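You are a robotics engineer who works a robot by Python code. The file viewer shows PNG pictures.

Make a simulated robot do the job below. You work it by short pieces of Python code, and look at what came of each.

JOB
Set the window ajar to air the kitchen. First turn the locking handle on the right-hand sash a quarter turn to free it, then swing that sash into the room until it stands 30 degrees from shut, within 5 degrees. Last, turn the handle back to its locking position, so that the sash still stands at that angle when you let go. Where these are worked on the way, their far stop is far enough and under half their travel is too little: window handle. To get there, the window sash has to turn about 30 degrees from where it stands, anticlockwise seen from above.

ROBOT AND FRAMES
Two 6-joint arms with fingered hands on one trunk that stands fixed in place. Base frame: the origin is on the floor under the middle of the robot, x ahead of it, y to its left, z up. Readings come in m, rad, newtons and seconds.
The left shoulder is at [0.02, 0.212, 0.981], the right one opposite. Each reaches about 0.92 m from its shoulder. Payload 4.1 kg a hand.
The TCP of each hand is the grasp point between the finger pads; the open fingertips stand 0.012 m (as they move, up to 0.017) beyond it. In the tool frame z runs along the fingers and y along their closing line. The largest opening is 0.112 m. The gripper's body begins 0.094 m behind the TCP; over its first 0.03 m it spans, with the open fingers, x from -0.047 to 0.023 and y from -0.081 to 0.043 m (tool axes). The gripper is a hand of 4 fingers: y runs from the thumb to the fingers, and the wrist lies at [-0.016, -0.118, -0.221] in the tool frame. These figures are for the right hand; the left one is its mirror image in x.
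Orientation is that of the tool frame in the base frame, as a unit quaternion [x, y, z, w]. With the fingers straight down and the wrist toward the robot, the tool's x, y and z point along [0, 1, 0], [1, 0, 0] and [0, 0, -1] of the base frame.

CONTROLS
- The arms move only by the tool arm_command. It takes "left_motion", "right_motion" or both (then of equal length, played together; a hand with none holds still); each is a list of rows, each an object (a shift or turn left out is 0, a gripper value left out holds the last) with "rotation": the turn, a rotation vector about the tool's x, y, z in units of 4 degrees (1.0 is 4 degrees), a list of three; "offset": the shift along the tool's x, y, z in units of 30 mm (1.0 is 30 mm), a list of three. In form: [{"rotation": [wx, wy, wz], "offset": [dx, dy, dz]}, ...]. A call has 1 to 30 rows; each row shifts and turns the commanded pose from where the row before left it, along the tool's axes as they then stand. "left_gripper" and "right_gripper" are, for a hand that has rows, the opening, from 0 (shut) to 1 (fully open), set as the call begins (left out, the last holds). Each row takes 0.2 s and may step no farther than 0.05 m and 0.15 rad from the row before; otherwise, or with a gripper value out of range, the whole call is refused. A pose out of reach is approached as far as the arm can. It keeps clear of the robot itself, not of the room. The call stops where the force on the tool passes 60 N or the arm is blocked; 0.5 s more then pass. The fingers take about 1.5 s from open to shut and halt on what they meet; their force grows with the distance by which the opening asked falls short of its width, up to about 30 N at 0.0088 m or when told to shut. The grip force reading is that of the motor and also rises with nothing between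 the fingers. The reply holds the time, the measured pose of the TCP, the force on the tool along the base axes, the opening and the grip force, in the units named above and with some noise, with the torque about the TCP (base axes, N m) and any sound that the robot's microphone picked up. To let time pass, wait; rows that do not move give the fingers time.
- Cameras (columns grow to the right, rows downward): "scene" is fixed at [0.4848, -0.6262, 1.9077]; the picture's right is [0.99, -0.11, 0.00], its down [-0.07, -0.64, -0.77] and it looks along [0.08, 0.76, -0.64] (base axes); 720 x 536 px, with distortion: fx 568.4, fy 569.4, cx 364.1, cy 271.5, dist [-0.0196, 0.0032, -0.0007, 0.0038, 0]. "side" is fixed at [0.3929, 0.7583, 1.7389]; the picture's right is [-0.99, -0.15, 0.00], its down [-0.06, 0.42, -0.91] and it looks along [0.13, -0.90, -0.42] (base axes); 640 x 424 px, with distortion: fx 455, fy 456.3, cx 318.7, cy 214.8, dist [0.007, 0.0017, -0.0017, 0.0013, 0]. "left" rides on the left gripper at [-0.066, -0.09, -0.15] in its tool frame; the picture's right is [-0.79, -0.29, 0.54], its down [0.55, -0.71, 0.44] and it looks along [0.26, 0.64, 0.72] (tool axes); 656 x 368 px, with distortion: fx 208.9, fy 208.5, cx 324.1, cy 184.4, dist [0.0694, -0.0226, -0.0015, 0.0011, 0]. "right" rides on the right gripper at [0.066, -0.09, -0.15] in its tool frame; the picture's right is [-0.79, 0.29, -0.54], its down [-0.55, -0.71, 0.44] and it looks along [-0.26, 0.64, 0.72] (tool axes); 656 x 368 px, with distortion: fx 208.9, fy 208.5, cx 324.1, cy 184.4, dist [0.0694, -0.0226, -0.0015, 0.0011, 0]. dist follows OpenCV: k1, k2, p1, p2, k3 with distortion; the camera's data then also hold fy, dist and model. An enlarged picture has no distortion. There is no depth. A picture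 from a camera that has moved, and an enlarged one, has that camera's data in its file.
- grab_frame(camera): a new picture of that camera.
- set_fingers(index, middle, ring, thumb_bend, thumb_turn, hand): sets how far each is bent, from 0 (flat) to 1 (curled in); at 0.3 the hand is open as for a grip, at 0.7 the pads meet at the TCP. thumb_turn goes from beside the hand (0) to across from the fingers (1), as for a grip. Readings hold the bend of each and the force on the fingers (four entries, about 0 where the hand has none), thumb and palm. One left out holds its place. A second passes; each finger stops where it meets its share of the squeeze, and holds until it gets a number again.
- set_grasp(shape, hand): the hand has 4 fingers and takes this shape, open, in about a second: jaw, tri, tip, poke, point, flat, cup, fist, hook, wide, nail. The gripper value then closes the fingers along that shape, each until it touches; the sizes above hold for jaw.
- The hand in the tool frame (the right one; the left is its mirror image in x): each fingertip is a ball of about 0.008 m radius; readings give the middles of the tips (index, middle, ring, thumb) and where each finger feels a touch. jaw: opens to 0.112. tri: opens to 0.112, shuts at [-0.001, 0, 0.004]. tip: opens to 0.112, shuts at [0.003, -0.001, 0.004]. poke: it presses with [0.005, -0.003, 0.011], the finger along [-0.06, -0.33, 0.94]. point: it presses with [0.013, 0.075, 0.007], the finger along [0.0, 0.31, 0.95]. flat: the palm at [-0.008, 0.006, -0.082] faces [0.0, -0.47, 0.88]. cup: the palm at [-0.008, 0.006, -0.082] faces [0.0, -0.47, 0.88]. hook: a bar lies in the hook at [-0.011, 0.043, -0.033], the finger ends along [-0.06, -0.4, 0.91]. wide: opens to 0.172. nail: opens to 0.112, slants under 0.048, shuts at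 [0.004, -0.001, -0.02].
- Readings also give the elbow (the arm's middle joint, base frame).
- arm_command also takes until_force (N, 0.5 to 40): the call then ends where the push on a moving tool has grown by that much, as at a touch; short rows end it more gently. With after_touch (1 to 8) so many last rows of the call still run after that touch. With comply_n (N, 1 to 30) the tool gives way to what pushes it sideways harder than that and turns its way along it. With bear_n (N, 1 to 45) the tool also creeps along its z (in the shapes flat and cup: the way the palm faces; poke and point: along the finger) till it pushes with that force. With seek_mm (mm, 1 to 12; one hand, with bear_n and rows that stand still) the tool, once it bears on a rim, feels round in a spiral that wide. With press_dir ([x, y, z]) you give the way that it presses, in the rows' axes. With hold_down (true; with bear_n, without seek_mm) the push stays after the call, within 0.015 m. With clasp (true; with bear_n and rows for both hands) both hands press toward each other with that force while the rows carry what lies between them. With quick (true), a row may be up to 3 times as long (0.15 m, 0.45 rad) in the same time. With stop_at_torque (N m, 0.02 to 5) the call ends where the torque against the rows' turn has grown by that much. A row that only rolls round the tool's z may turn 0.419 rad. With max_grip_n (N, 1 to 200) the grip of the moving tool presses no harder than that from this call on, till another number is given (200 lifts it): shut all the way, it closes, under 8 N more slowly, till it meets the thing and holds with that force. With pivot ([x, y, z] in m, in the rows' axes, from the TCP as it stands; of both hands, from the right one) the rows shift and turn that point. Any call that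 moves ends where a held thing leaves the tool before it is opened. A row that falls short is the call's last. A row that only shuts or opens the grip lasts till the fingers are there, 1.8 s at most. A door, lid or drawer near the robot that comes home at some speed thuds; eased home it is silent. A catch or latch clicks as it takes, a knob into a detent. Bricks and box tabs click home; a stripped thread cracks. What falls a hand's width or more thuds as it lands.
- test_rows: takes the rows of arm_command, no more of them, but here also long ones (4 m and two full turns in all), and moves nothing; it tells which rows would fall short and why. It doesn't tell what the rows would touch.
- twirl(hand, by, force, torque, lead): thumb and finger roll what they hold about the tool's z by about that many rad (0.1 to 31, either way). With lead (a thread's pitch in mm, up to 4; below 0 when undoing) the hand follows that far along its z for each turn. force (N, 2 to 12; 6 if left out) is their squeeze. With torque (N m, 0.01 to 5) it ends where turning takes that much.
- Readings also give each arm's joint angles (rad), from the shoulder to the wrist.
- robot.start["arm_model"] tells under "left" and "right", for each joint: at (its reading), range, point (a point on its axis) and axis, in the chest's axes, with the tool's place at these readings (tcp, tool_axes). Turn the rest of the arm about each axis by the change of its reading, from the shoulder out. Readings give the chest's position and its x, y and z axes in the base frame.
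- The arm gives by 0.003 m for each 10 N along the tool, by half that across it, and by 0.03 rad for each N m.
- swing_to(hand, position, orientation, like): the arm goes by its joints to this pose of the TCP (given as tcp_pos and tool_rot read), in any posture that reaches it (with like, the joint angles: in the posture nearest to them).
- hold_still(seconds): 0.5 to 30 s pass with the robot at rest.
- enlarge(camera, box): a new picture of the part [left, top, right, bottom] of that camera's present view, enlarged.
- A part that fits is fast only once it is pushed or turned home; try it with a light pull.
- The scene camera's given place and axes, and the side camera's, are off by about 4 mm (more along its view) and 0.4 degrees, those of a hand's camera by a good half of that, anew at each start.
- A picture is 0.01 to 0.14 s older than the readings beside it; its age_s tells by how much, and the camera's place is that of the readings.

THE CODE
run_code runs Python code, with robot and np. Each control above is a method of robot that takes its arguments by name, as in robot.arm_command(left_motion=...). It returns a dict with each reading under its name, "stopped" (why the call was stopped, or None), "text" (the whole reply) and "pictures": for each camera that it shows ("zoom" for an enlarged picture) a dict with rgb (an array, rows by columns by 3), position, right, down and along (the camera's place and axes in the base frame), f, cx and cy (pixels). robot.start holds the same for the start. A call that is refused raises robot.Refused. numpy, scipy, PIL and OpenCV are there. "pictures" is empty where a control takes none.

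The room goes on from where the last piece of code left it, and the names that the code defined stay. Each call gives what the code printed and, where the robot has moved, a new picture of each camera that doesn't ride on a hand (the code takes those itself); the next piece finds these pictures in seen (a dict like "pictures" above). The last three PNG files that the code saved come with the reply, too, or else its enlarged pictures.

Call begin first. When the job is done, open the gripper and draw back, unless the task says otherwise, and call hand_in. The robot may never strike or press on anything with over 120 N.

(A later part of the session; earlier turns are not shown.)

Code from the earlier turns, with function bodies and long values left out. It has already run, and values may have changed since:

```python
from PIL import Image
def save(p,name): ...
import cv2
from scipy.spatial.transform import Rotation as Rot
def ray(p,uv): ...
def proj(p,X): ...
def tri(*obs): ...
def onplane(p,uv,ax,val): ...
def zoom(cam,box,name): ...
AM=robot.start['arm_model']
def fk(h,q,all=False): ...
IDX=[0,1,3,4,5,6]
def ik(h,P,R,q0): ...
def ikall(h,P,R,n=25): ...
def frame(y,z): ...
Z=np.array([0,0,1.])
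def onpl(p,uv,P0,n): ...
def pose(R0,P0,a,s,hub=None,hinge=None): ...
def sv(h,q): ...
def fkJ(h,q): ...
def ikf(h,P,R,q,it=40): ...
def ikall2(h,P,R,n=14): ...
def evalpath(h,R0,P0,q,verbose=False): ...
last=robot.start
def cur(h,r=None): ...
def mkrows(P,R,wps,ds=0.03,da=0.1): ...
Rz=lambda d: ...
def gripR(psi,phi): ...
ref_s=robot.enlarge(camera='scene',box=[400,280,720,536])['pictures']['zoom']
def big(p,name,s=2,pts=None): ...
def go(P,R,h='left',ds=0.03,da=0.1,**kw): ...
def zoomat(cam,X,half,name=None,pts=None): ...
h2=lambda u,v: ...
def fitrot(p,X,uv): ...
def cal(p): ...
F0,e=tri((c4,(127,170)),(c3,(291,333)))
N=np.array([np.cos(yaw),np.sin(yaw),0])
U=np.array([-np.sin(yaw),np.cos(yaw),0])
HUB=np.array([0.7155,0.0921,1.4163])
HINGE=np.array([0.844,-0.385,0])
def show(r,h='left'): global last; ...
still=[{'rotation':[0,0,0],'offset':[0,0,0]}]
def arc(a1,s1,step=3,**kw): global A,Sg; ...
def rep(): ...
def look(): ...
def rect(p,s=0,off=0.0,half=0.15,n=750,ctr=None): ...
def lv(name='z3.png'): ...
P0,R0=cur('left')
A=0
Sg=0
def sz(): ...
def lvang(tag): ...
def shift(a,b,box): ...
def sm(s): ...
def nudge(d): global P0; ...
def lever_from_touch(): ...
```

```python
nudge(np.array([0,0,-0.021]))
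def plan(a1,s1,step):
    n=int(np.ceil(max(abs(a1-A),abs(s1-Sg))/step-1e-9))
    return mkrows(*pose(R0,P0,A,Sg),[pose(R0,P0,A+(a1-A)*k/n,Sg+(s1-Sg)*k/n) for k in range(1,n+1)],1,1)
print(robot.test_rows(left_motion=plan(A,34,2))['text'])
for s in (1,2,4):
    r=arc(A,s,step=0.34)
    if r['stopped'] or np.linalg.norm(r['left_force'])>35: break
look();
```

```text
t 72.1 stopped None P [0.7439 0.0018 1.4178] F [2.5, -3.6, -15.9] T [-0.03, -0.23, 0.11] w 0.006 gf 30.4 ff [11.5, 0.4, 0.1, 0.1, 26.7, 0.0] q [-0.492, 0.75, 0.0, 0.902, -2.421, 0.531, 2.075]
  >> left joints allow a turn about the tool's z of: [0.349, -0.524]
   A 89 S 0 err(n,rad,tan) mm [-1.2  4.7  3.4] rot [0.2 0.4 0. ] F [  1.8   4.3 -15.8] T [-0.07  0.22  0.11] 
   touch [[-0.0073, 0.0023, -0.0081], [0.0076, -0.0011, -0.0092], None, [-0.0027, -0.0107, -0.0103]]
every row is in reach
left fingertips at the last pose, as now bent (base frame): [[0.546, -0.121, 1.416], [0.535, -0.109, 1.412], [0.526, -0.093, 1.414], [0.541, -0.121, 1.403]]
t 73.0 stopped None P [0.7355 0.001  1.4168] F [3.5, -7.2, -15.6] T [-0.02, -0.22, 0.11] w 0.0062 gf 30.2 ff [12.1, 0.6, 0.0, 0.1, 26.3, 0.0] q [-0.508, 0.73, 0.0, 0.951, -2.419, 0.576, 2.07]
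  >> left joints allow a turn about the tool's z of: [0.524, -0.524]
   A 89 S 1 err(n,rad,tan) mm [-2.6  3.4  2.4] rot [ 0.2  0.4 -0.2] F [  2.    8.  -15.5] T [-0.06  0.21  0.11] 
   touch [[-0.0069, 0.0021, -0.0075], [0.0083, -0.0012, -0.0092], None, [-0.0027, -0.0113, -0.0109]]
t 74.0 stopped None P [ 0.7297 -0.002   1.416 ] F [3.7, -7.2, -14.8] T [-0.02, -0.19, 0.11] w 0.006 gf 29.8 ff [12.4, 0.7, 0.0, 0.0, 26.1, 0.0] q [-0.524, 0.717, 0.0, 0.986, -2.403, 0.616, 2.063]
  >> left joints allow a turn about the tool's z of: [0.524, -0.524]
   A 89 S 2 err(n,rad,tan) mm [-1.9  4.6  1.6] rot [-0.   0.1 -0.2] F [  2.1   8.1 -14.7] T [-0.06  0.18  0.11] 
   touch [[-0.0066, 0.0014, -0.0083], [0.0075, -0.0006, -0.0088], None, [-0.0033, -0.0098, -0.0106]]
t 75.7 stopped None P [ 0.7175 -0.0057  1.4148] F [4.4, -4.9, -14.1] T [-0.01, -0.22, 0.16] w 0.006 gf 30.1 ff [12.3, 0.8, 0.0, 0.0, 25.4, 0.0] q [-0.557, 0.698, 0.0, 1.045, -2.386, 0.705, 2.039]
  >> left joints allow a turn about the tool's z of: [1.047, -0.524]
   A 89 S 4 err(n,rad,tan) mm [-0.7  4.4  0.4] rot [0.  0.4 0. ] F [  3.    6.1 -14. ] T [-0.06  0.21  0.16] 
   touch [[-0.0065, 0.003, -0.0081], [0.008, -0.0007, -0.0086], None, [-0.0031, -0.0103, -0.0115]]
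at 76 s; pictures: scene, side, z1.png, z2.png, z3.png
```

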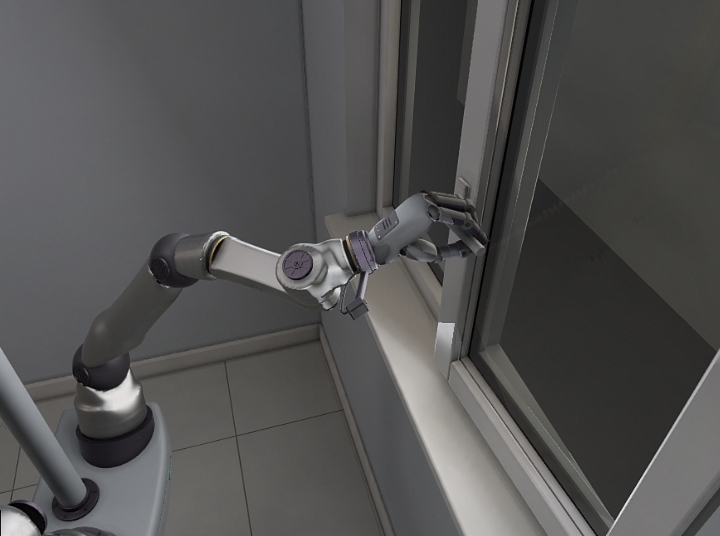

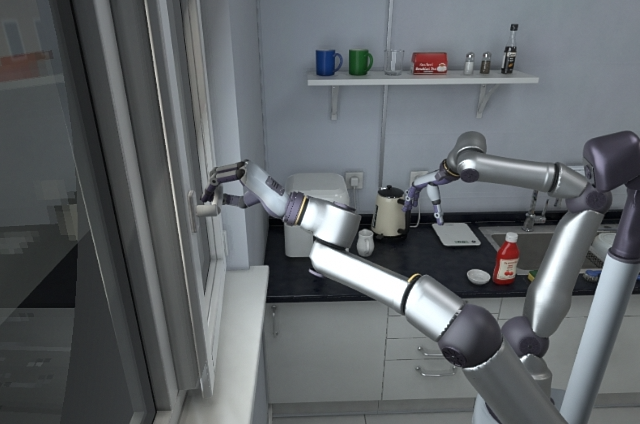

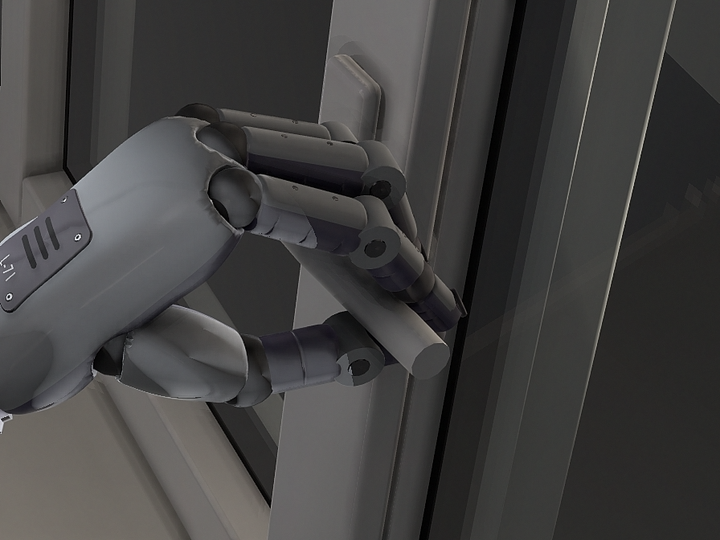

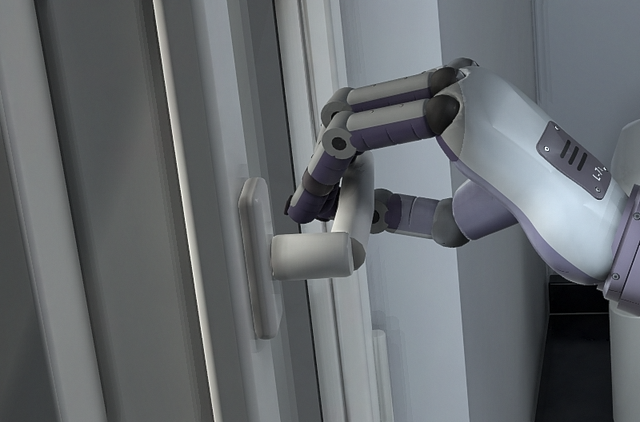

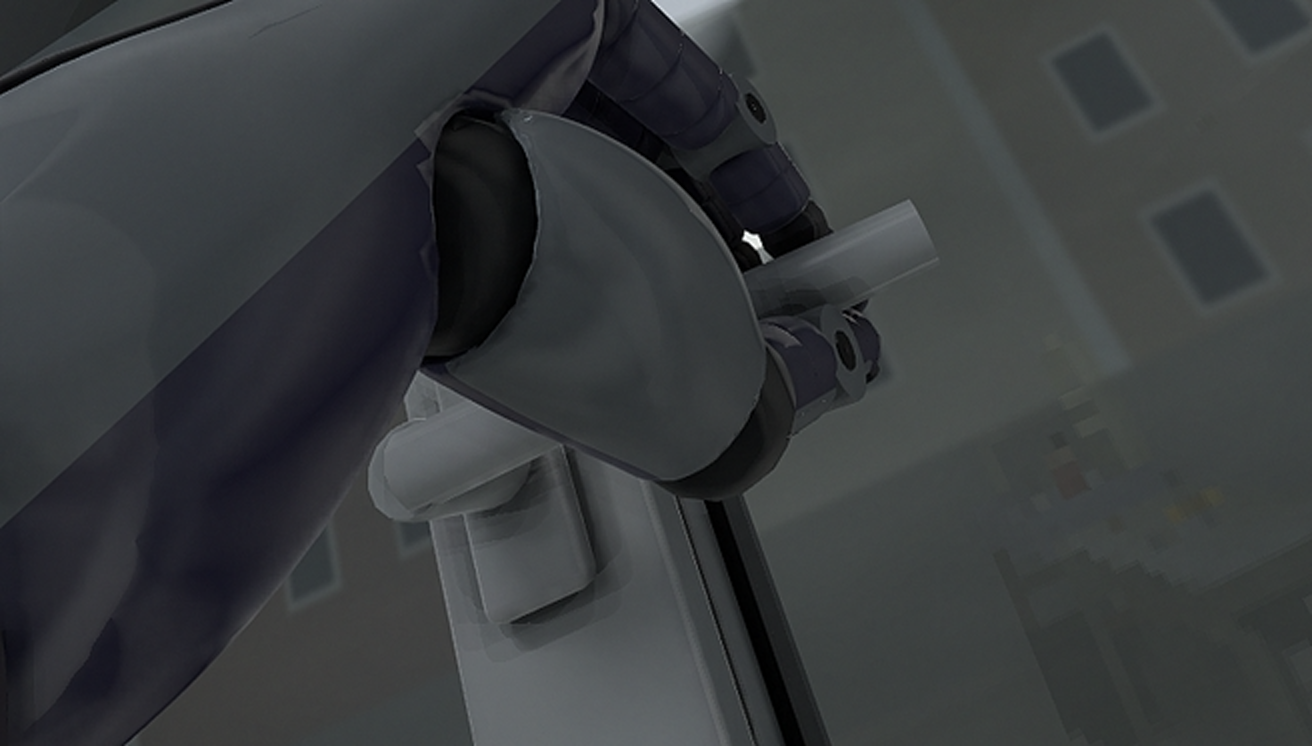

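```python
nudge(np.array([0,0,-0.004]))
for s in (10,16,22,27,30):
    r=arc(A,s,step=0.75)
    if r['stopped'] or np.linalg.norm(r['left_force'])>25: break
look();
```

```text
t 76.7 stopped None P [ 0.7146 -0.0053  1.4134] F [4.1, -7.6, -8.2] T [-0.03, -0.07, 0.11] w 0.0036 gf 29.6 ff [16.4, 2.4, 0.3, 0.0, 25.3, 0.0] q [-0.555, 0.691, 0.0, 1.063, -2.395, 0.71, 2.053]
  >> left joints allow a turn about the tool's z of: [1.047, -0.524]
   A 89 S 4 err(n,rad,tan) mm [-3.4  3.3  3. ] rot [-0.1  0.3 -0.1] F [ 2.1  8.5 -8.1] T [-0.05  0.06  0.11] 
   touch [[-0.0064, 0.0024, -0.0056], [0.0078, 0.0011, -0.0083], [0.0279, 0.0054, -0.02], [-0.0029, -0.0082, -0.0098]]
t 78.7 stopped None P [ 0.6765 -0.0215  1.4149] F [6.0, -7.2, -9.2] T [0.02, -0.1, 0.15] w 0.003 gf 29.8 ff [16.9, 2.7, 0.5, 0.0, 26.8, 0.0] q [-0.658, 0.668, 0.0, 1.164, -2.309, 0.929, 1.963]
  >> left joints allow a turn about the tool's z of: [0.873, -0.524]
   A 89 S 10 err(n,rad,tan) mm [-2.8  4.1  4.5] rot [-0.1  0.3 -0.1] F [ 3.1  9.  -9. ] T [-0.02  0.1   0.15] 
   touch [[-0.0063, 0.0033, -0.0054], [0.0076, 0.0005, -0.0083], [0.0278, 0.0046, -0.0198], [-0.0033, -0.0085, -0.011]]
t 80.5 stopped None P [ 0.64   -0.0411  1.4142] F [6.6, -10.5, -7.7] T [0.03, -0.11, 0.16] w 0.0019 gf 30.0 ff [18.3, 2.4, 0.3, 0.0, 27.3, 0.0] q [-0.764, 0.688, 0.0, 1.187, -2.222, 1.127, 1.869]
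  >> left joints allow a turn about the tool's z of: [1.047, -0.524]
   A 89 S 16 err(n,rad,tan) mm [-2.3  4.5  3.8] rot [ 0.2  0.  -0.1] F [ 1.2 12.5 -7.5] T [-0.02  0.11  0.16] 
   touch [[-0.0086, 0.0065, -0.014], [0.0062, -0.0008, -0.0067], [0.0281, 0.0043, -0.0206], [-0.0033, -0.0093, -0.0107]]
t 82.6 stopped None P [ 0.6044 -0.0631  1.4148] F [7.0, -7.6, -10.1] T [0.04, -0.15, 0.2] w 0.0005 gf 30.4 ff [10.8, 0.8, 0.0, 0.0, 29.0, 0.1] q [-0.862, 0.744, 0.0, 1.141, -2.154, 1.304, 1.784]
  >> left joints allow a turn about the tool's z of: [1.222, -0.349]
   A 89 S 22 err(n,rad,tan) mm [-2.3  3.   4.4] rot [-0.1  0.  -0.2] F [ 1.8 10.3 -9.9] T [-0.05  0.14  0.2 ] 
   touch [[-0.0079, 0.0056, -0.0153], [0.0108, 0.0045, -0.0164], None, [-0.0035, -0.0074, -0.0098]]
t 84.4 stopped None P [ 0.5775 -0.0834  1.4153] F [7.3, -6.2, -10.7] T [0.04, -0.19, 0.21] w 0.0004 gf 29.8 ff [10.6, 0.8, 0.4, 0.0, 31.3, 0.0] q [-0.935, 0.833, 0.0, 1.016, -2.11, 1.428, 1.682]
  >> left joints allow a turn about the tool's z of: [1.396, -0.349]
   A 89 S 27 err(n,rad,tan) mm [-1.   1.7  4.9] rot [ 0.1 -0.2 -0.2] F [  2.    9.5 -10.5] T [-0.08  0.17  0.21] 
   touch [[-0.0078, 0.0055, -0.0154], [0.0096, 0.0032, -0.0164], [0.028, 0.0025, -0.021], [-0.0029, -0.0077, -0.01]]
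t 85.7 stopped None P [ 0.5608 -0.0983  1.4142] F [8.8, -7.9, -8.5] T [0.05, -0.17, 0.23] w 0.0001 gf 29.9 ff [10.4, 0.4, 0.1, 0.1, 29.4, 0.1] q [-0.976, 0.906, 0.0, 0.901, -2.094, 1.492, 1.607]
  >> left joints allow a turn about the tool's z of: [1.396, -0.175]
   A 89 S 30 err(n,rad,tan) mm [-2.4  1.3  3.7] rot [ 0.  -0.1  0.2] F [ 1.6 11.9 -8.3] T [-0.07  0.16  0.23] 
   touch [[-0.0081, 0.0073, -0.0151], [0.0102, 0.0031, -0.0169], None, [-0.0023, -0.0076, -0.0084]]
at 86 s; pictures: scene, side, z1.png, z2.png, z3.png
```

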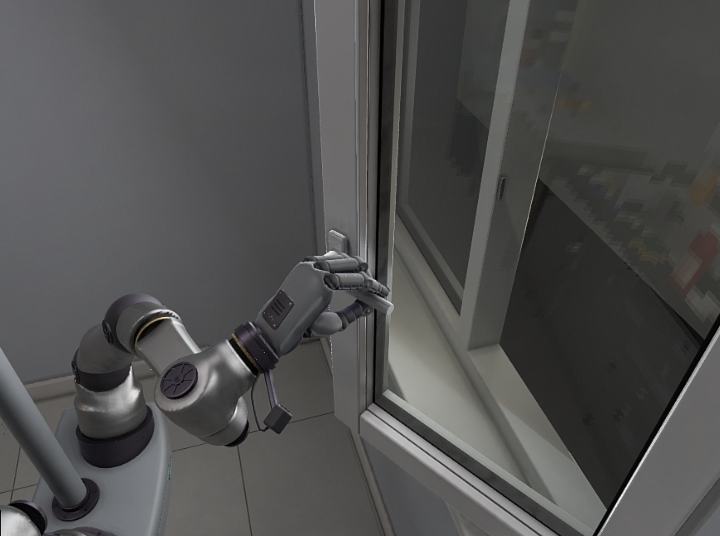

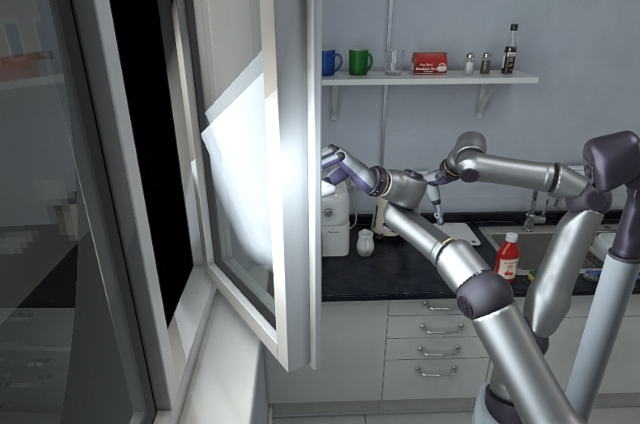

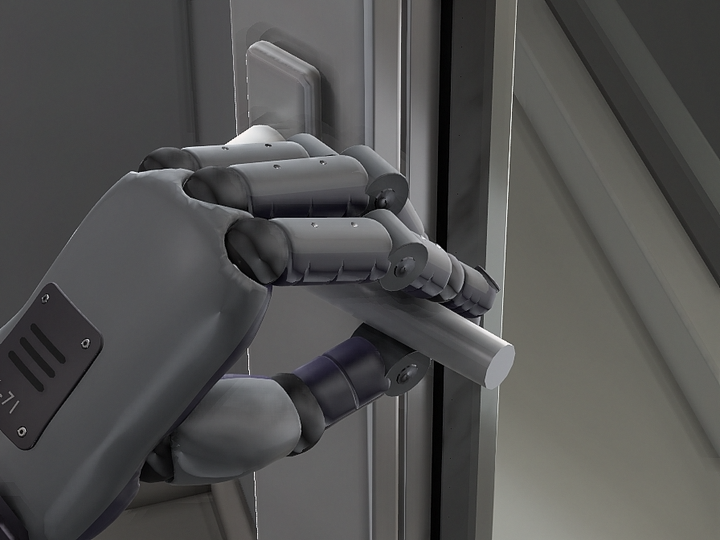

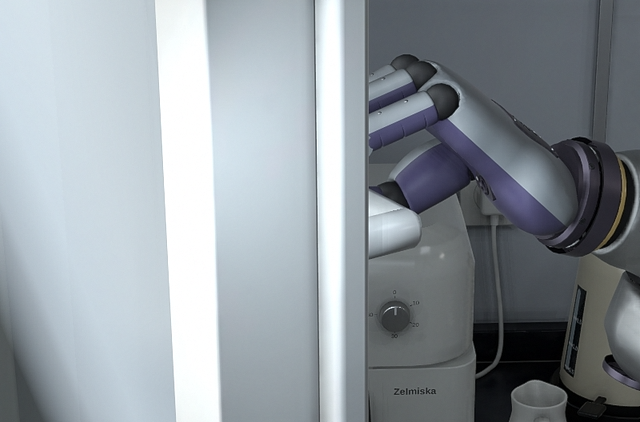

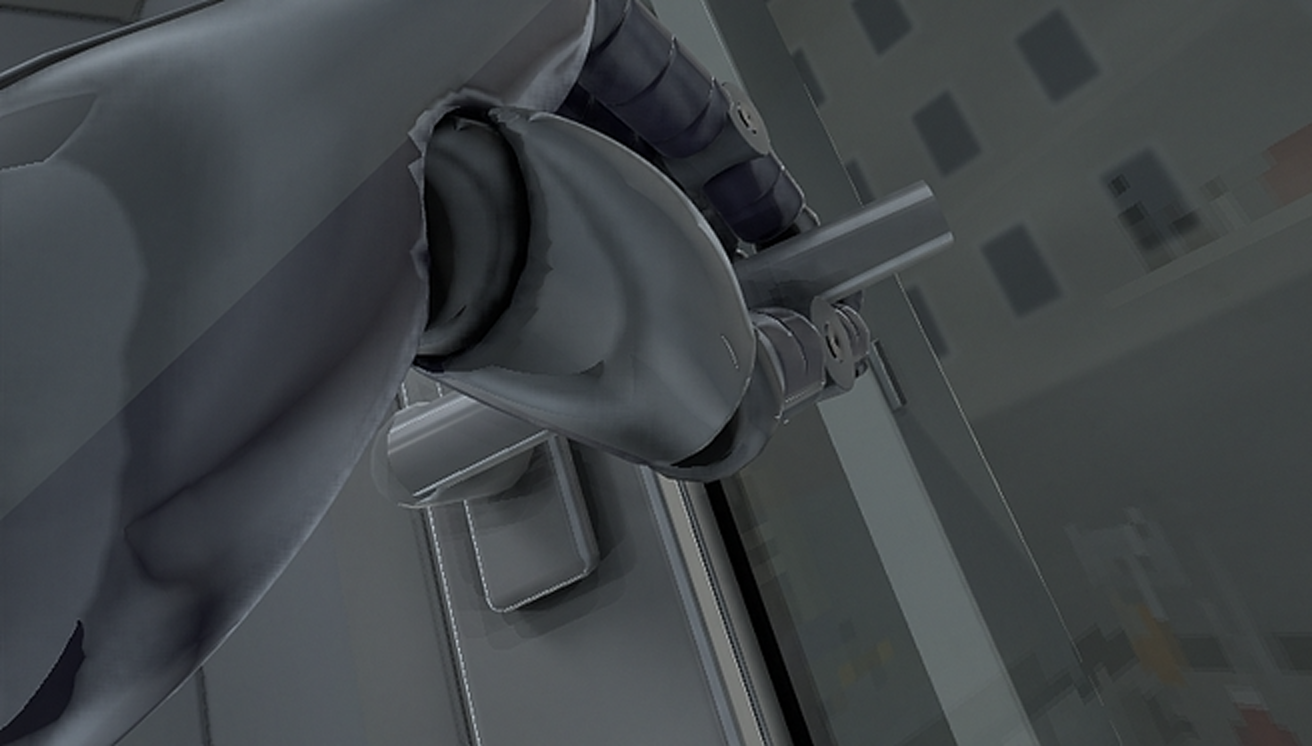

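```python
zr=robot.enlarge(camera='scene',box=[320,340,620,536])['pictures']['zoom']
zq=robot.enlarge(camera='side',box=[170,240,350,400])['pictures']['zoom']
def rails(p,name,angs=(25,30,35)):
    p=cal(p);im=p['rgb'].copy()
    for s,c in zip(angs,((255,0,0),(0,255,0),(0,128,255))):
        pts=np.array([HINGE+Rz(s)@(F0-t*U-HINGE) for t in np.linspace(0,0.38,20)])
        for u,v in proj(p,pts): cv2.circle(im,(int(round(u)),int(round(v))),1,c,-1)
    Image.fromarray(im).save(name)
rails(zr,'z1.png');rails(zq,'z2.png')
```

```text
at 86 s; pictures: z1.png, z2.png
```

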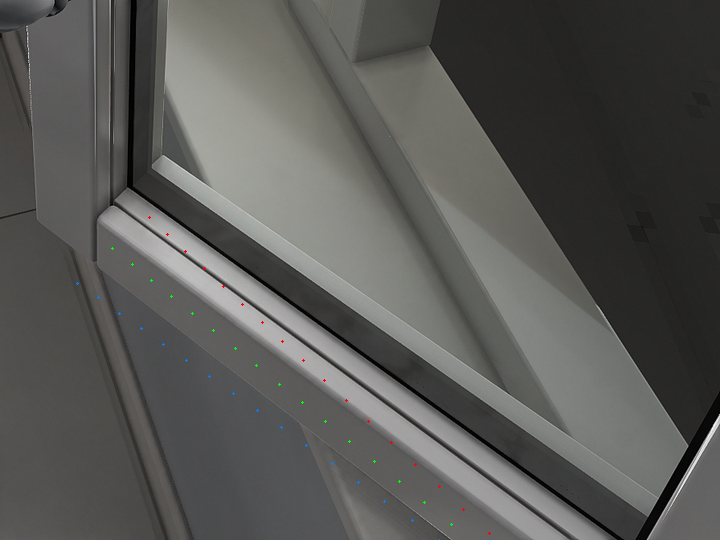

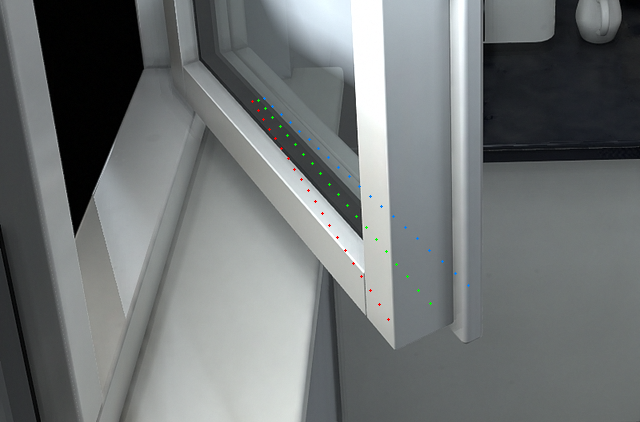

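```python
def dirang(p,a,b,z=1.0164):
    p=cal(p);a,b=onplane(p,a,2,z),onplane(p,b,2,z)
    return round(float(np.degrees(np.arctan2(b[0]-a[0],a[1]-b[1]))-10.37),2),a,b
print(dirang(zr,(97,262),(450,538)))
print(dirang(zr,(128,188),(610,522)))
print(dirang(zr,(163,157),(657,497)))
print(dirang(zq,(363,277),(185,66)))
print(dirang(zq,(395,348),(208,127)))
def hough(p,name=None,minlen=150):
    g=cv2.cvtColor(p['rgb'],cv2.COLOR_RGB2GRAY);ls=cv2.createLineSegmentDetector().detect(cv2.GaussianBlur(g,(0,0),0.8))[0][:,0]
    for l in ls:
        if np.hypot(l[0]-l[2],l[1]-l[3])>minlen:
            a=dirang(p,l[:2],l[2:])[0];a=(a+90)%180-90;print(l.round(0),round(a,2))
hough(zr)
print('shut');hough(ref_s)
```

```text
(31.67, array([ 0.5384, -0.0466,  1.0164]), array([ 0.7424, -0.2728,  1.0164]))
(33.3, array([0.5696, 0.0176, 1.0164]), array([ 0.848 , -0.2741,  1.0164]))
(32.42, array([0.6012, 0.0445, 1.0164]), array([ 0.8848, -0.2619,  1.0164]))
(31.37, array([ 0.6156, -0.0595,  1.0164]), array([ 0.9033, -0.3819,  1.0164]))
(32.28, array([0.5697, 0.0207, 1.0164]), array([ 0.8334, -0.2655,  1.0164]))
[569. 539. 114. 205.] 32.16
[635. 539. 719. 392.] -57.75
[614. 540. 126. 187.] 32.1
[115. 201. 577. 539.] 32.19
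[688. 444. 428.  45.] 0.65
[152. 168. 646. 515.] 32.19
[109. 203. 111.   1.] -16.91
[568. 435. 310. 256.] 32.14
[114.   1. 113. 202.] -16.97
[125. 186. 129.   1.] -17.97
[157.   1. 151. 167.] -19.73
[133. 186. 622. 538.] 32.12
[136.   1. 132. 186.] -18.37
[ 96. 154.  95.   1.] -15.92
[ 92.   1.  93. 152.] -15.76
[101. 221. 531. 539.] 32.46
[ 75. 254. 169. 538.] 0.46
[188. 539.  95. 268.] 0.54
[102. 273. 194. 538.] 0.45
[164. 538.  71. 258.] 0.51
shut
[719. 117. 460. 539.] -59.82
[445. 538. 302. 305.] 0.61
[465. 538. 658. 226.] -60.08
[344. 414. 223. 211.] 0.36
[301. 305. 205. 150.] 0.54
[193. 156. 424. 539.] 0.59
[482. 498. 246. 141.] 0.78
[232. 146. 471. 518.] 0.64
[ -2. 168. 160. 540.] 0.47
[164. 204. 351. 538.] 0.59
[342. 361. 452. 539.] 0.33
[618. 539. 719. 412.] -67.35
[206. 148. 238.   0.] -34.65
[242.   0. 210. 150.] -34.77
[221.   0. 191. 149.] -33.52
[187. 154. 217.   0.] -33.22
[  0. 193. 149. 538.] 0.54
[533.   0. 692. 154.] 0.93
[187. 186. 304. 388.] 0.41
[306. 390. 393. 538.] 0.65
at 86 s; pictures: none, as the robot has not moved
```

```python
def sashang(verbose=False):
    p=robot.enlarge(camera='scene',box=[320,340,620,536])['pictures']['zoom']
    g=cv2.cvtColor(p['rgb'],cv2.COLOR_RGB2GRAY);ls=cv2.createLineSegmentDetector().detect(cv2.GaussianBlur(g,(0,0),0.8))[0][:,0];o=[]
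    for l in ls:
        if np.hypot(l[0]-l[2],l[1]-l[3])>150:
            a=(dirang(p,l[:2],l[2:])[0]+90)%180-90
            if 12<a<50:o.append(a)
    return round(float(np.median(o))-0.55,2),len(o)
r=arc(A,28.6,step=0.5);print('   sash',sashang())
for k in range(5):
    nudge(np.array([0,0,-0.005]));print('   sash',sashang(),'lever',lever_from_touch())
    if last['left_force'][2]>27: break
look();lv('z2.png');
```

```text
t 86.6 stopped None P [ 0.5684 -0.0916  1.4138] F [7.3, -7.4, -10.3] T [0.06, -0.15, 0.18] w 0.0001 gf 29.8 ff [10.0, 0.4, 0.0, 0.1, 30.8, 0.0] q [-0.955, 0.862, 0.0, 0.981, -2.112, 1.47, 1.66]
  >> left joints allow a turn about the tool's z of: [1.396, -0.175]
   A 89 S 28.6 err(n,rad,tan) mm [-2.1  1.7  3.4] rot [-0.1  0.5 -0.1] F [  1.   10.5 -10.1] T [-0.05  0.15  0.18] 
   touch [[-0.0068, 0.0054, -0.0157], [0.0091, 0.0036, -0.0175], None, [-0.0028, -0.0076, -0.008]]
   sash (30.3, 7)
t 87.5 stopped None P [ 0.5671 -0.0915  1.4134] F [9.3, -5.9, -2.3] T [0.0, -0.09, 0.21] w 0.0 gf 30.1 ff [11.8, 0.5, 0.1, 0.0, 8.0, 0.0] q [-0.958, 0.864, 0.0, 0.979, -2.103, 1.477, 1.658]
  >> left joints allow a turn about the tool's z of: [1.571, -0.175]
   A 89 S 28.6 err(n,rad,tan) mm [-3.   0.8  7.9] rot [-0.3 -0.   0.3] F [ 3.5 10.5 -2.1] T [-0.06  0.07  0.21] 
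   touch [[-0.0084, 0.0064, -0.0146], [0.0091, 0.004, -0.0182], None, [-0.0014, -0.0097, -0.0199]]
   sash (30.32, 8) lever (91.9, 0.0863, -0.0131)
t 88.6 stopped None P [ 0.5656 -0.0881  1.4112] F [3.8, -1.9, 1.9] T [-0.04, 0.0, 0.15] w 0.0 gf 29.7 ff [9.4, 0.2, 0.1, 0.0, 7.1, 0.0] q [-0.956, 0.85, 0.0, 1.014, -2.107, 1.485, 1.682]
  >> left joints allow a turn about the tool's z of: [1.571, -0.175]
   A 89 S 28.6 err(n,rad,tan) mm [-2.  -2.9 10.7] rot [-0.6  0.   0.1] F [1.8 3.8 2. ] T [-0.03 -0.03  0.15] 
   touch [[-0.0094, 0.0078, -0.0167], None, None, [-0.0019, -0.0087, -0.0214]]
   sash (30.57, 7) lever (91.4, 0.0827, -0.0133)
t 89.9 stopped stopped in row 4 (left hand): the held thing left the tool; the commanded pose is now the measured one P [ 0.5639 -0.086   1.4055] F [-0.1, 0.0, 0.5] T [0.03, -0.05, 0.04] w 0.0 gf 29.8 ff [0.1, 0.1, 0.0, 0.0, 0.1, 0.0] q [-0.955, 0.831, 0.0, 1.066, -2.107, 1.499, 1.712]
  >> left joints allow a turn about the tool's z of: [1.571, -0.175]
  >> stopped in row 4 (left hand): the held thing left the tool; the commanded pose is now the measured one
   A 89 S 28.6 err(n,rad,tan) mm [-2.  -5.6  9.9] rot [-0.4 -0.1 -0.2] F [-0.1 -0.1  0.5] T [-0.01  0.06  0.04] 
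   touch None
   sash (32.31, 7) lever None
t 91.1 stopped None P [ 0.5642 -0.0874  1.4006] F [0.7, 0.5, 4.3] T [-0.09, 0.13, 0.07] w 0.0 gf 30.0 ff [4.3, 0.0, 0.0, 0.1, 0.1, 0.1] q [-0.951, 0.829, 0.0, 1.084, -2.107, 1.503, 1.724]
  >> left joints allow a turn about the tool's z of: [1.571, -0.349]
   A 89 S 28.6 err(n,rad,tan) mm [-2.7 -4.3 10.1] rot [-0.4 -0.3  0. ] F [ 0.9 -0.   4.3] T [ 0.01 -0.16  0.07] 
   touch [[-0.01, 0.0139, -0.0348], None, None, None]
   sash (32.34, 8) lever None
t 93.0 stopped None P [ 0.5653 -0.0878  1.3942] F [-0.5, 0.7, 2.5] T [-0.08, 0.08, -0.02] w 0.0 gf 30.2 ff [2.9, 0.1, 0.2, 0.0, 0.1, 0.0] q [-0.953, 0.826, 0.0, 1.105, -2.103, 1.513, 1.742]
  >> left joints allow a turn about the tool's z of: [1.571, -0.349]
   A 89 S 28.6 err(n,rad,tan) mm [-2.1 -3.2  8.7] rot [-0.4 -0.5  0.1] F [ 0.1 -0.9  2.5] T [-0.01 -0.11 -0.02] 
   touch [[-0.0108, 0.0144, -0.0511], None, None, None]
   sash (34.42, 8) lever None
at 98 s; pictures: scene, side, z1.png, z3.png, z2.png
```

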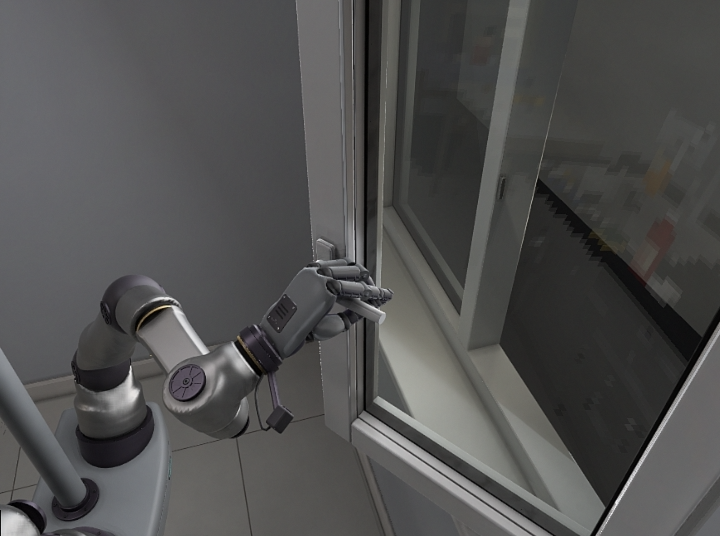

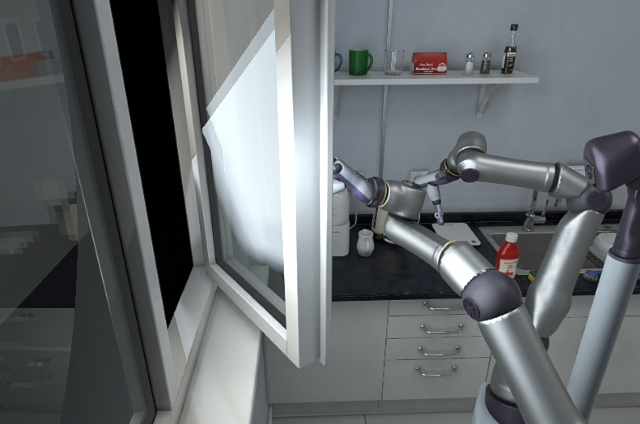

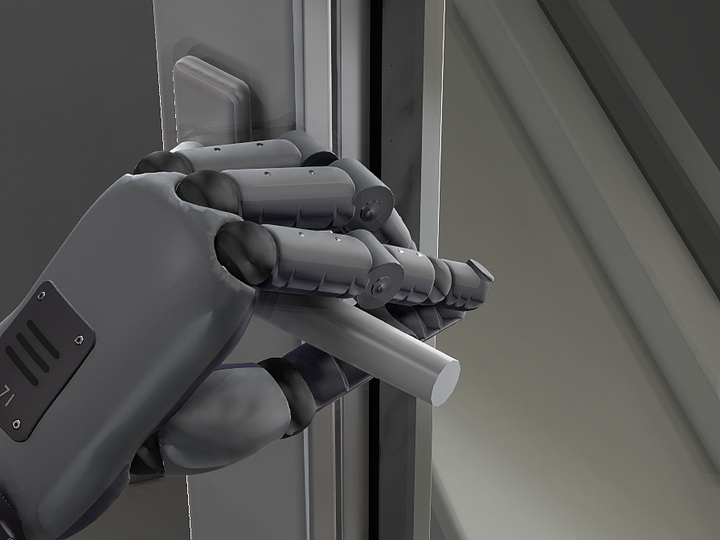

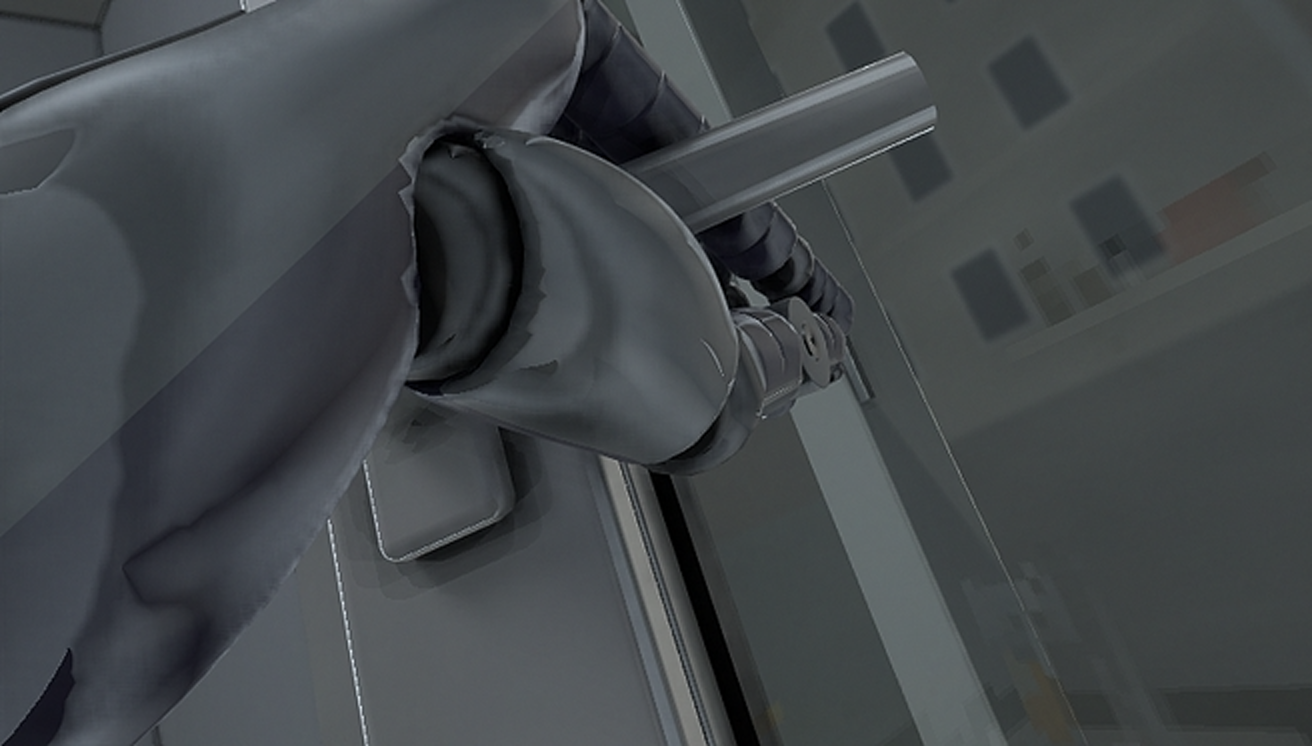

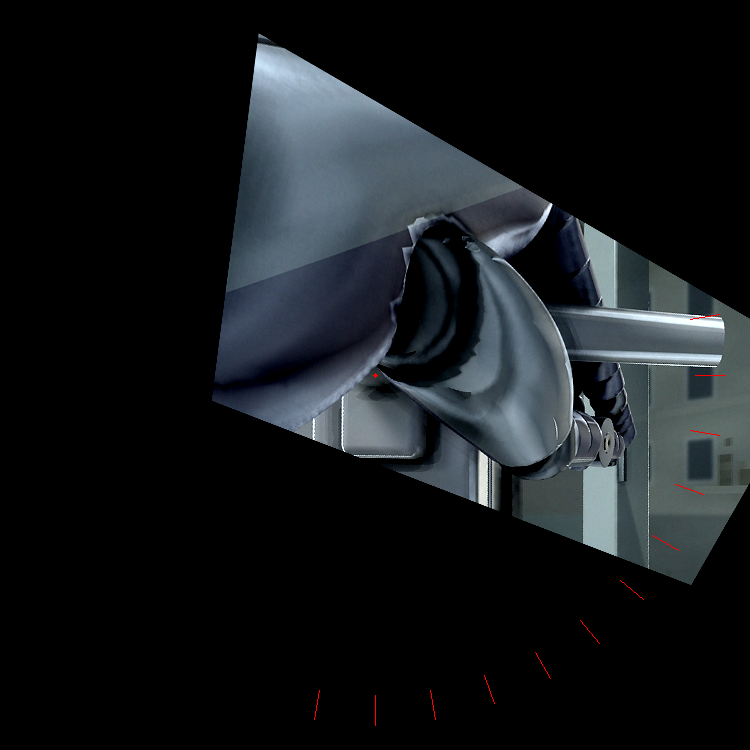

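```python
print(sashang())
r=robot.arm_command(left_motion=still*5,left_gripper=0.5);show(r);print(sashang())
r=robot.hold_still(seconds=2);show(r);print(sashang())
print(r['left_fingertips'],r['left_bend'])
qn=np.array(r['left_joint angles'])
for psi in (5,-5,-12,-20):
  for phi in (-10,0,10):
    R_=gripR(psi,phi);P_=HUB+[0,0,-0.092]+0.004*R_[:,2]
    q=qn.copy();ms=9;mm=9;me=0;rg=np.array(AM['left']['range']);qs=[]
    for a,s in [(90,35),(90,33),(90,30)]+[(a,30) for a in range(85,-11,-5)]:
        q,e,sv_=ikf('left',*pose(R_,P_,a,s),q,80);me=max(me,e);ms=min(ms,sv_);mm=min(mm,np.minimum(q-rg[:,0],rg[:,1]-q)[IDX].min());qs.append(q)
    print(psi,phi,'err %.3f sv %.3f margin %.2f'%(me,ms,mm),qs[0].round(2),qs[-1].round(2))
look();
```

```text
(34.44, 8)
t 102.1 stopped None P [ 0.5644 -0.0879  1.3937] F [0.6, -0.3, 0.9] T [0.1, 0.1, 0.04] w 0.0566 gf 0.0 ff [0.0, 0.0, 1.3, 0.1, 0.0, 0.1] q [-0.949, 0.826, 0.0, 1.114, -2.112, 1.515, 1.744]
  >> left joints allow a turn about the tool's z of: [1.571, -0.349]
(33.87, 8)
t 104.1 stopped None P [ 0.5645 -0.088   1.3934] F [1.1, -1.0, 0.3] T [0.08, 0.0, 0.02] w 0.0564 gf 0.1 ff [0.0, 0.1, 1.3, 0.1, 0.1, 0.1] q [-0.949, 0.826, 0.0, 1.114, -2.112, 1.515, 1.745]
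(33.88, 7)
[[-0.0084, 0.035, 0.0047], [0.0104, 0.0361, 0.0038], [0.0317, 0.0359, 0.0003], [-0.0001, -0.0365, 0.004]] [0.5, 0.5, 0.5, 0.49, 1.0]
5 -10 err 0.000 sv 0.042 margin 0.40 [-0.98  1.06  0.    0.78 -2.32  1.61  1.53] [-1.07  0.47  0.    1.55 -1.54  1.27  0.02]
5 0 err 0.944 sv 0.020 margin 0.00 [-0.97  1.28  0.    0.31 -2.37  1.57  1.26] [-1.05  0.44  0.    1.71 -1.74  1.26  0.1 ]
5 10 err 0.933 sv 0.008 margin 0.00 [-0.96  1.3   0.    0.31 -2.44  1.68  1.17] [-1.01  0.42  0.    1.84 -1.94  1.29  0.17]
-5 -10 err 0.000 sv 0.067 margin 0.33 [-0.93  0.99  0.    0.99 -2.51  1.66  1.63] [-1.05  0.36  0.    1.66 -1.53  1.08 -0.01]
-5 0 err 0.950 sv 0.000 margin 0.00 [-0.92  1.3   0.    0.35 -2.53  1.53  1.33] [-1.02  0.33  0.    1.81 -1.77  1.07  0.11]
-5 10 err 0.917 sv 0.015 margin 0.00 [-0.91  1.33  0.    0.31 -2.58  1.63  1.24] [-0.97  0.31  0.    1.94 -2.02  1.09  0.22]
-12 -10 err 0.000 sv 0.080 margin 0.19 [-0.88  0.97  0.    1.07 -2.64  1.69  1.67] [-1.03  0.29  0.    1.71 -1.51  0.93 -0.05]
-12 0 err 0.000 sv 0.037 margin 0.21 [-0.88  1.17  0.    0.69 -2.65  1.66  1.47] [-0.99  0.26  0.    1.87 -1.8   0.91  0.11]
-12 10 err 0.892 sv 0.008 margin 0.00 [-0.87  1.41  0.    0.17 -2.7   1.54  1.25] [-0.93  0.24  0.    1.99 -2.09  0.93  0.25]
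-20 -10 err 0.000 sv 0.067 margin 0.02 [-0.83  0.96  0.    1.13 -2.8   1.72  1.7 ] [-0.99  0.22  0.    1.76 -1.47  0.77 -0.13]
-20 0 err 0.000 sv 0.054 margin 0.04 [-0.83  1.12  0.    0.81 -2.8   1.71  1.54] [-0.93  0.19  0.    1.92 -1.84  0.72  0.1 ]
-20 10 err 0.017 sv 0.013 margin 0.02 [-0.82  1.29  0.    0.47 -2.83  1.68  1.38] [-0.86  0.17  0.    2.03 -2.21  0.74  0.32]
at 104 s; pictures: scene, side, z1.png, z2.png, z3.png
```

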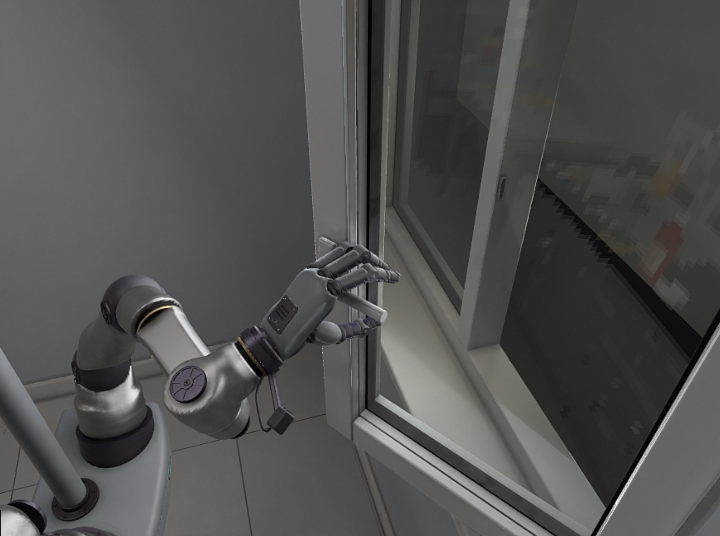

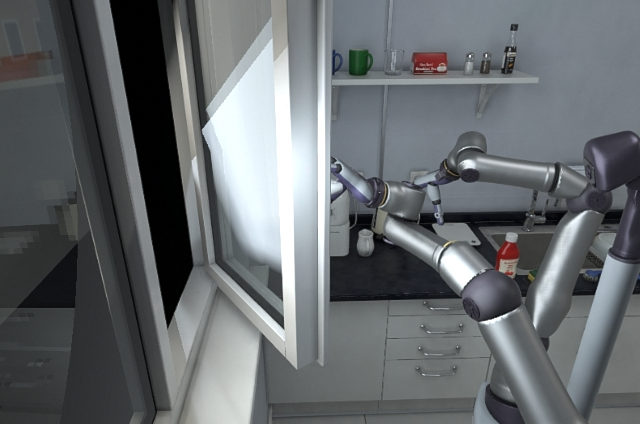

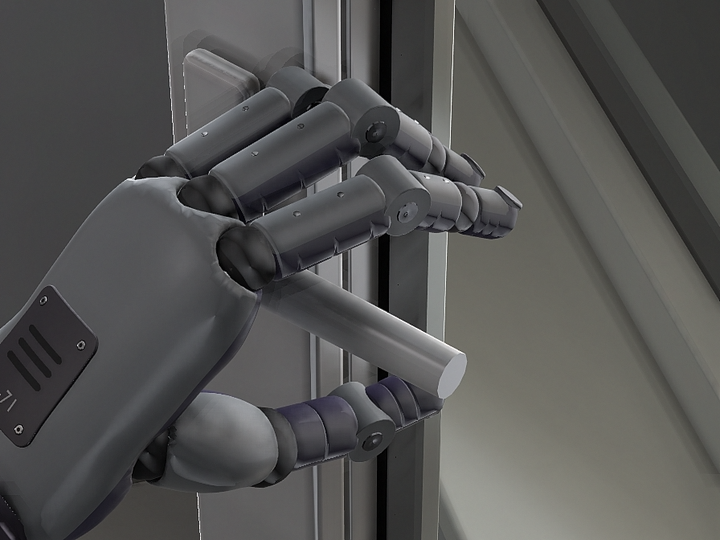

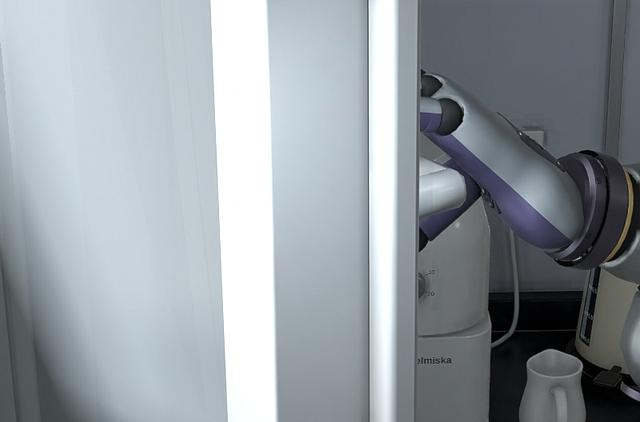

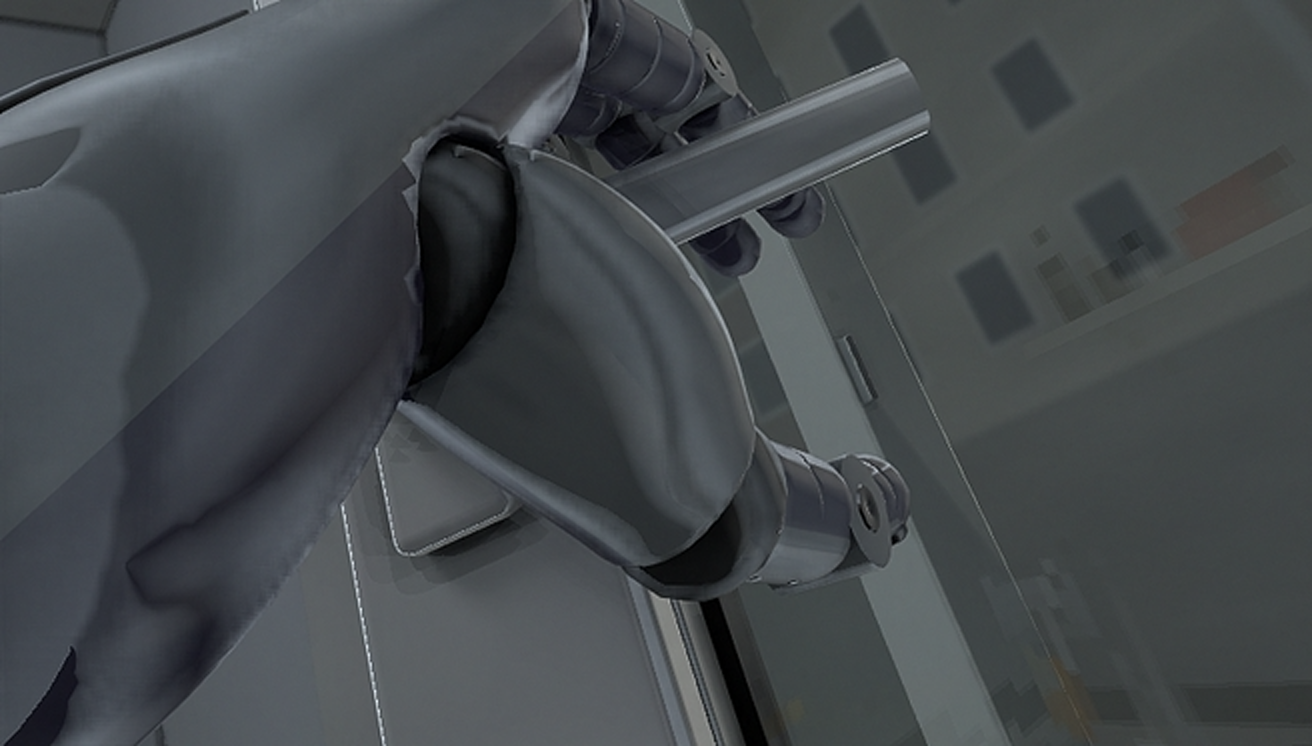

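```python
Sg=33.9;A=90
LV=lambda r_,a,s:pose(np.eye(3),HUB-r_*Z,a,s)[0]
P,R=cur('left');print('lever in tool',R.T@(LV(0.09,90,Sg)-P),R.T@(LV(0.05,90,Sg)-P))
RG=gripR(-12,-11);PG=HUB+[0,0,-0.092]+0.004*RG[:,2]
Pg,Rg=pose(RG,PG,90,Sg);Pp=Pg-0.035*Rg[:,2]
Lp=LV(0.09,90,Sg)
l0=R.T@(Lp-P);l1=Rg.T@(Lp-Pp);rv=Rot.from_matrix(R.T@Rg).as_rotvec();wps=[]
for s in np.linspace(0,1,17)[1:]:
    Rk=R@Rot.from_rotvec(rv*max(0,(s-0.15)/0.85)).as_matrix();lk=l0+(l1-l0)*s
    wps.append((Lp-Rk@lk,Rk))
rows=mkrows(P,R,wps,1,1)
t=robot.test_rows(left_motion=rows)['text'];print(t,l0,l1)
if t.startswith('every row'):
    r=robot.arm_command(left_motion=rows);show(r);print(sashang())
    r=robot.hold_still(seconds=0.6);show(r);print(cur('left')[0]-Pp)
pts=[LV(0,90,Sg),LV(0.122,90,Sg)]
B1=zoomat('scene',LV(0.06,90,Sg),50);B2=zoomat('left',LV(0.06,90,Sg),80)
big(cal(B1),'z1.png',1,pts);big(B2,'z2.png',2,pts);print(proj(cal(B1),pts),proj(B2,pts)*2)
```

```text
lever in tool [-0.0209  0.0071 -0.0484] [ 0.0172  0.0058 -0.0606]
every row is in reach
left fingertips at the last pose, as now bent (base frame): [[0.513, -0.153, 1.446], [0.502, -0.136, 1.447], [0.487, -0.121, 1.447], [0.519, -0.135, 1.376]] [-0.0209  0.0071 -0.0484] [ 0.002  -0.      0.0306]
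t 107.6 stopped None P [ 0.5102 -0.1417  1.4113] F [-0.1, 0.7, -0.4] T [-0.04, 0.0, -0.01] w 0.0564 gf 0.2 ff [0.0, 0.0, 0.1, 0.0, 0.0, 0.1] q [-0.922, 0.932, 0.0, 1.19, -2.623, 1.747, 1.71]
  >> left joints allow a turn about the tool's z of: [2.094, -0.349]
(33.88, 7)
t 108.2 stopped None P [ 0.5105 -0.1415  1.4112] F [-0.1, -0.2, 0.6] T [0.03, -0.03, -0.02] w 0.0564 gf 0.0 ff [0.0, 0.0, 0.0, 0.0, 0.0, 0.0] q [-0.922, 0.932, 0.0, 1.189, -2.621, 1.747, 1.71]
[0.0005 0.0016 0.0012]
[[179.1052 123.2091]
 [570.7205 350.1748]] [[415.2529 498.7027]
 [926.2727 255.8739]]
at 108 s; pictures: scene, side, z1.png, z2.png
```

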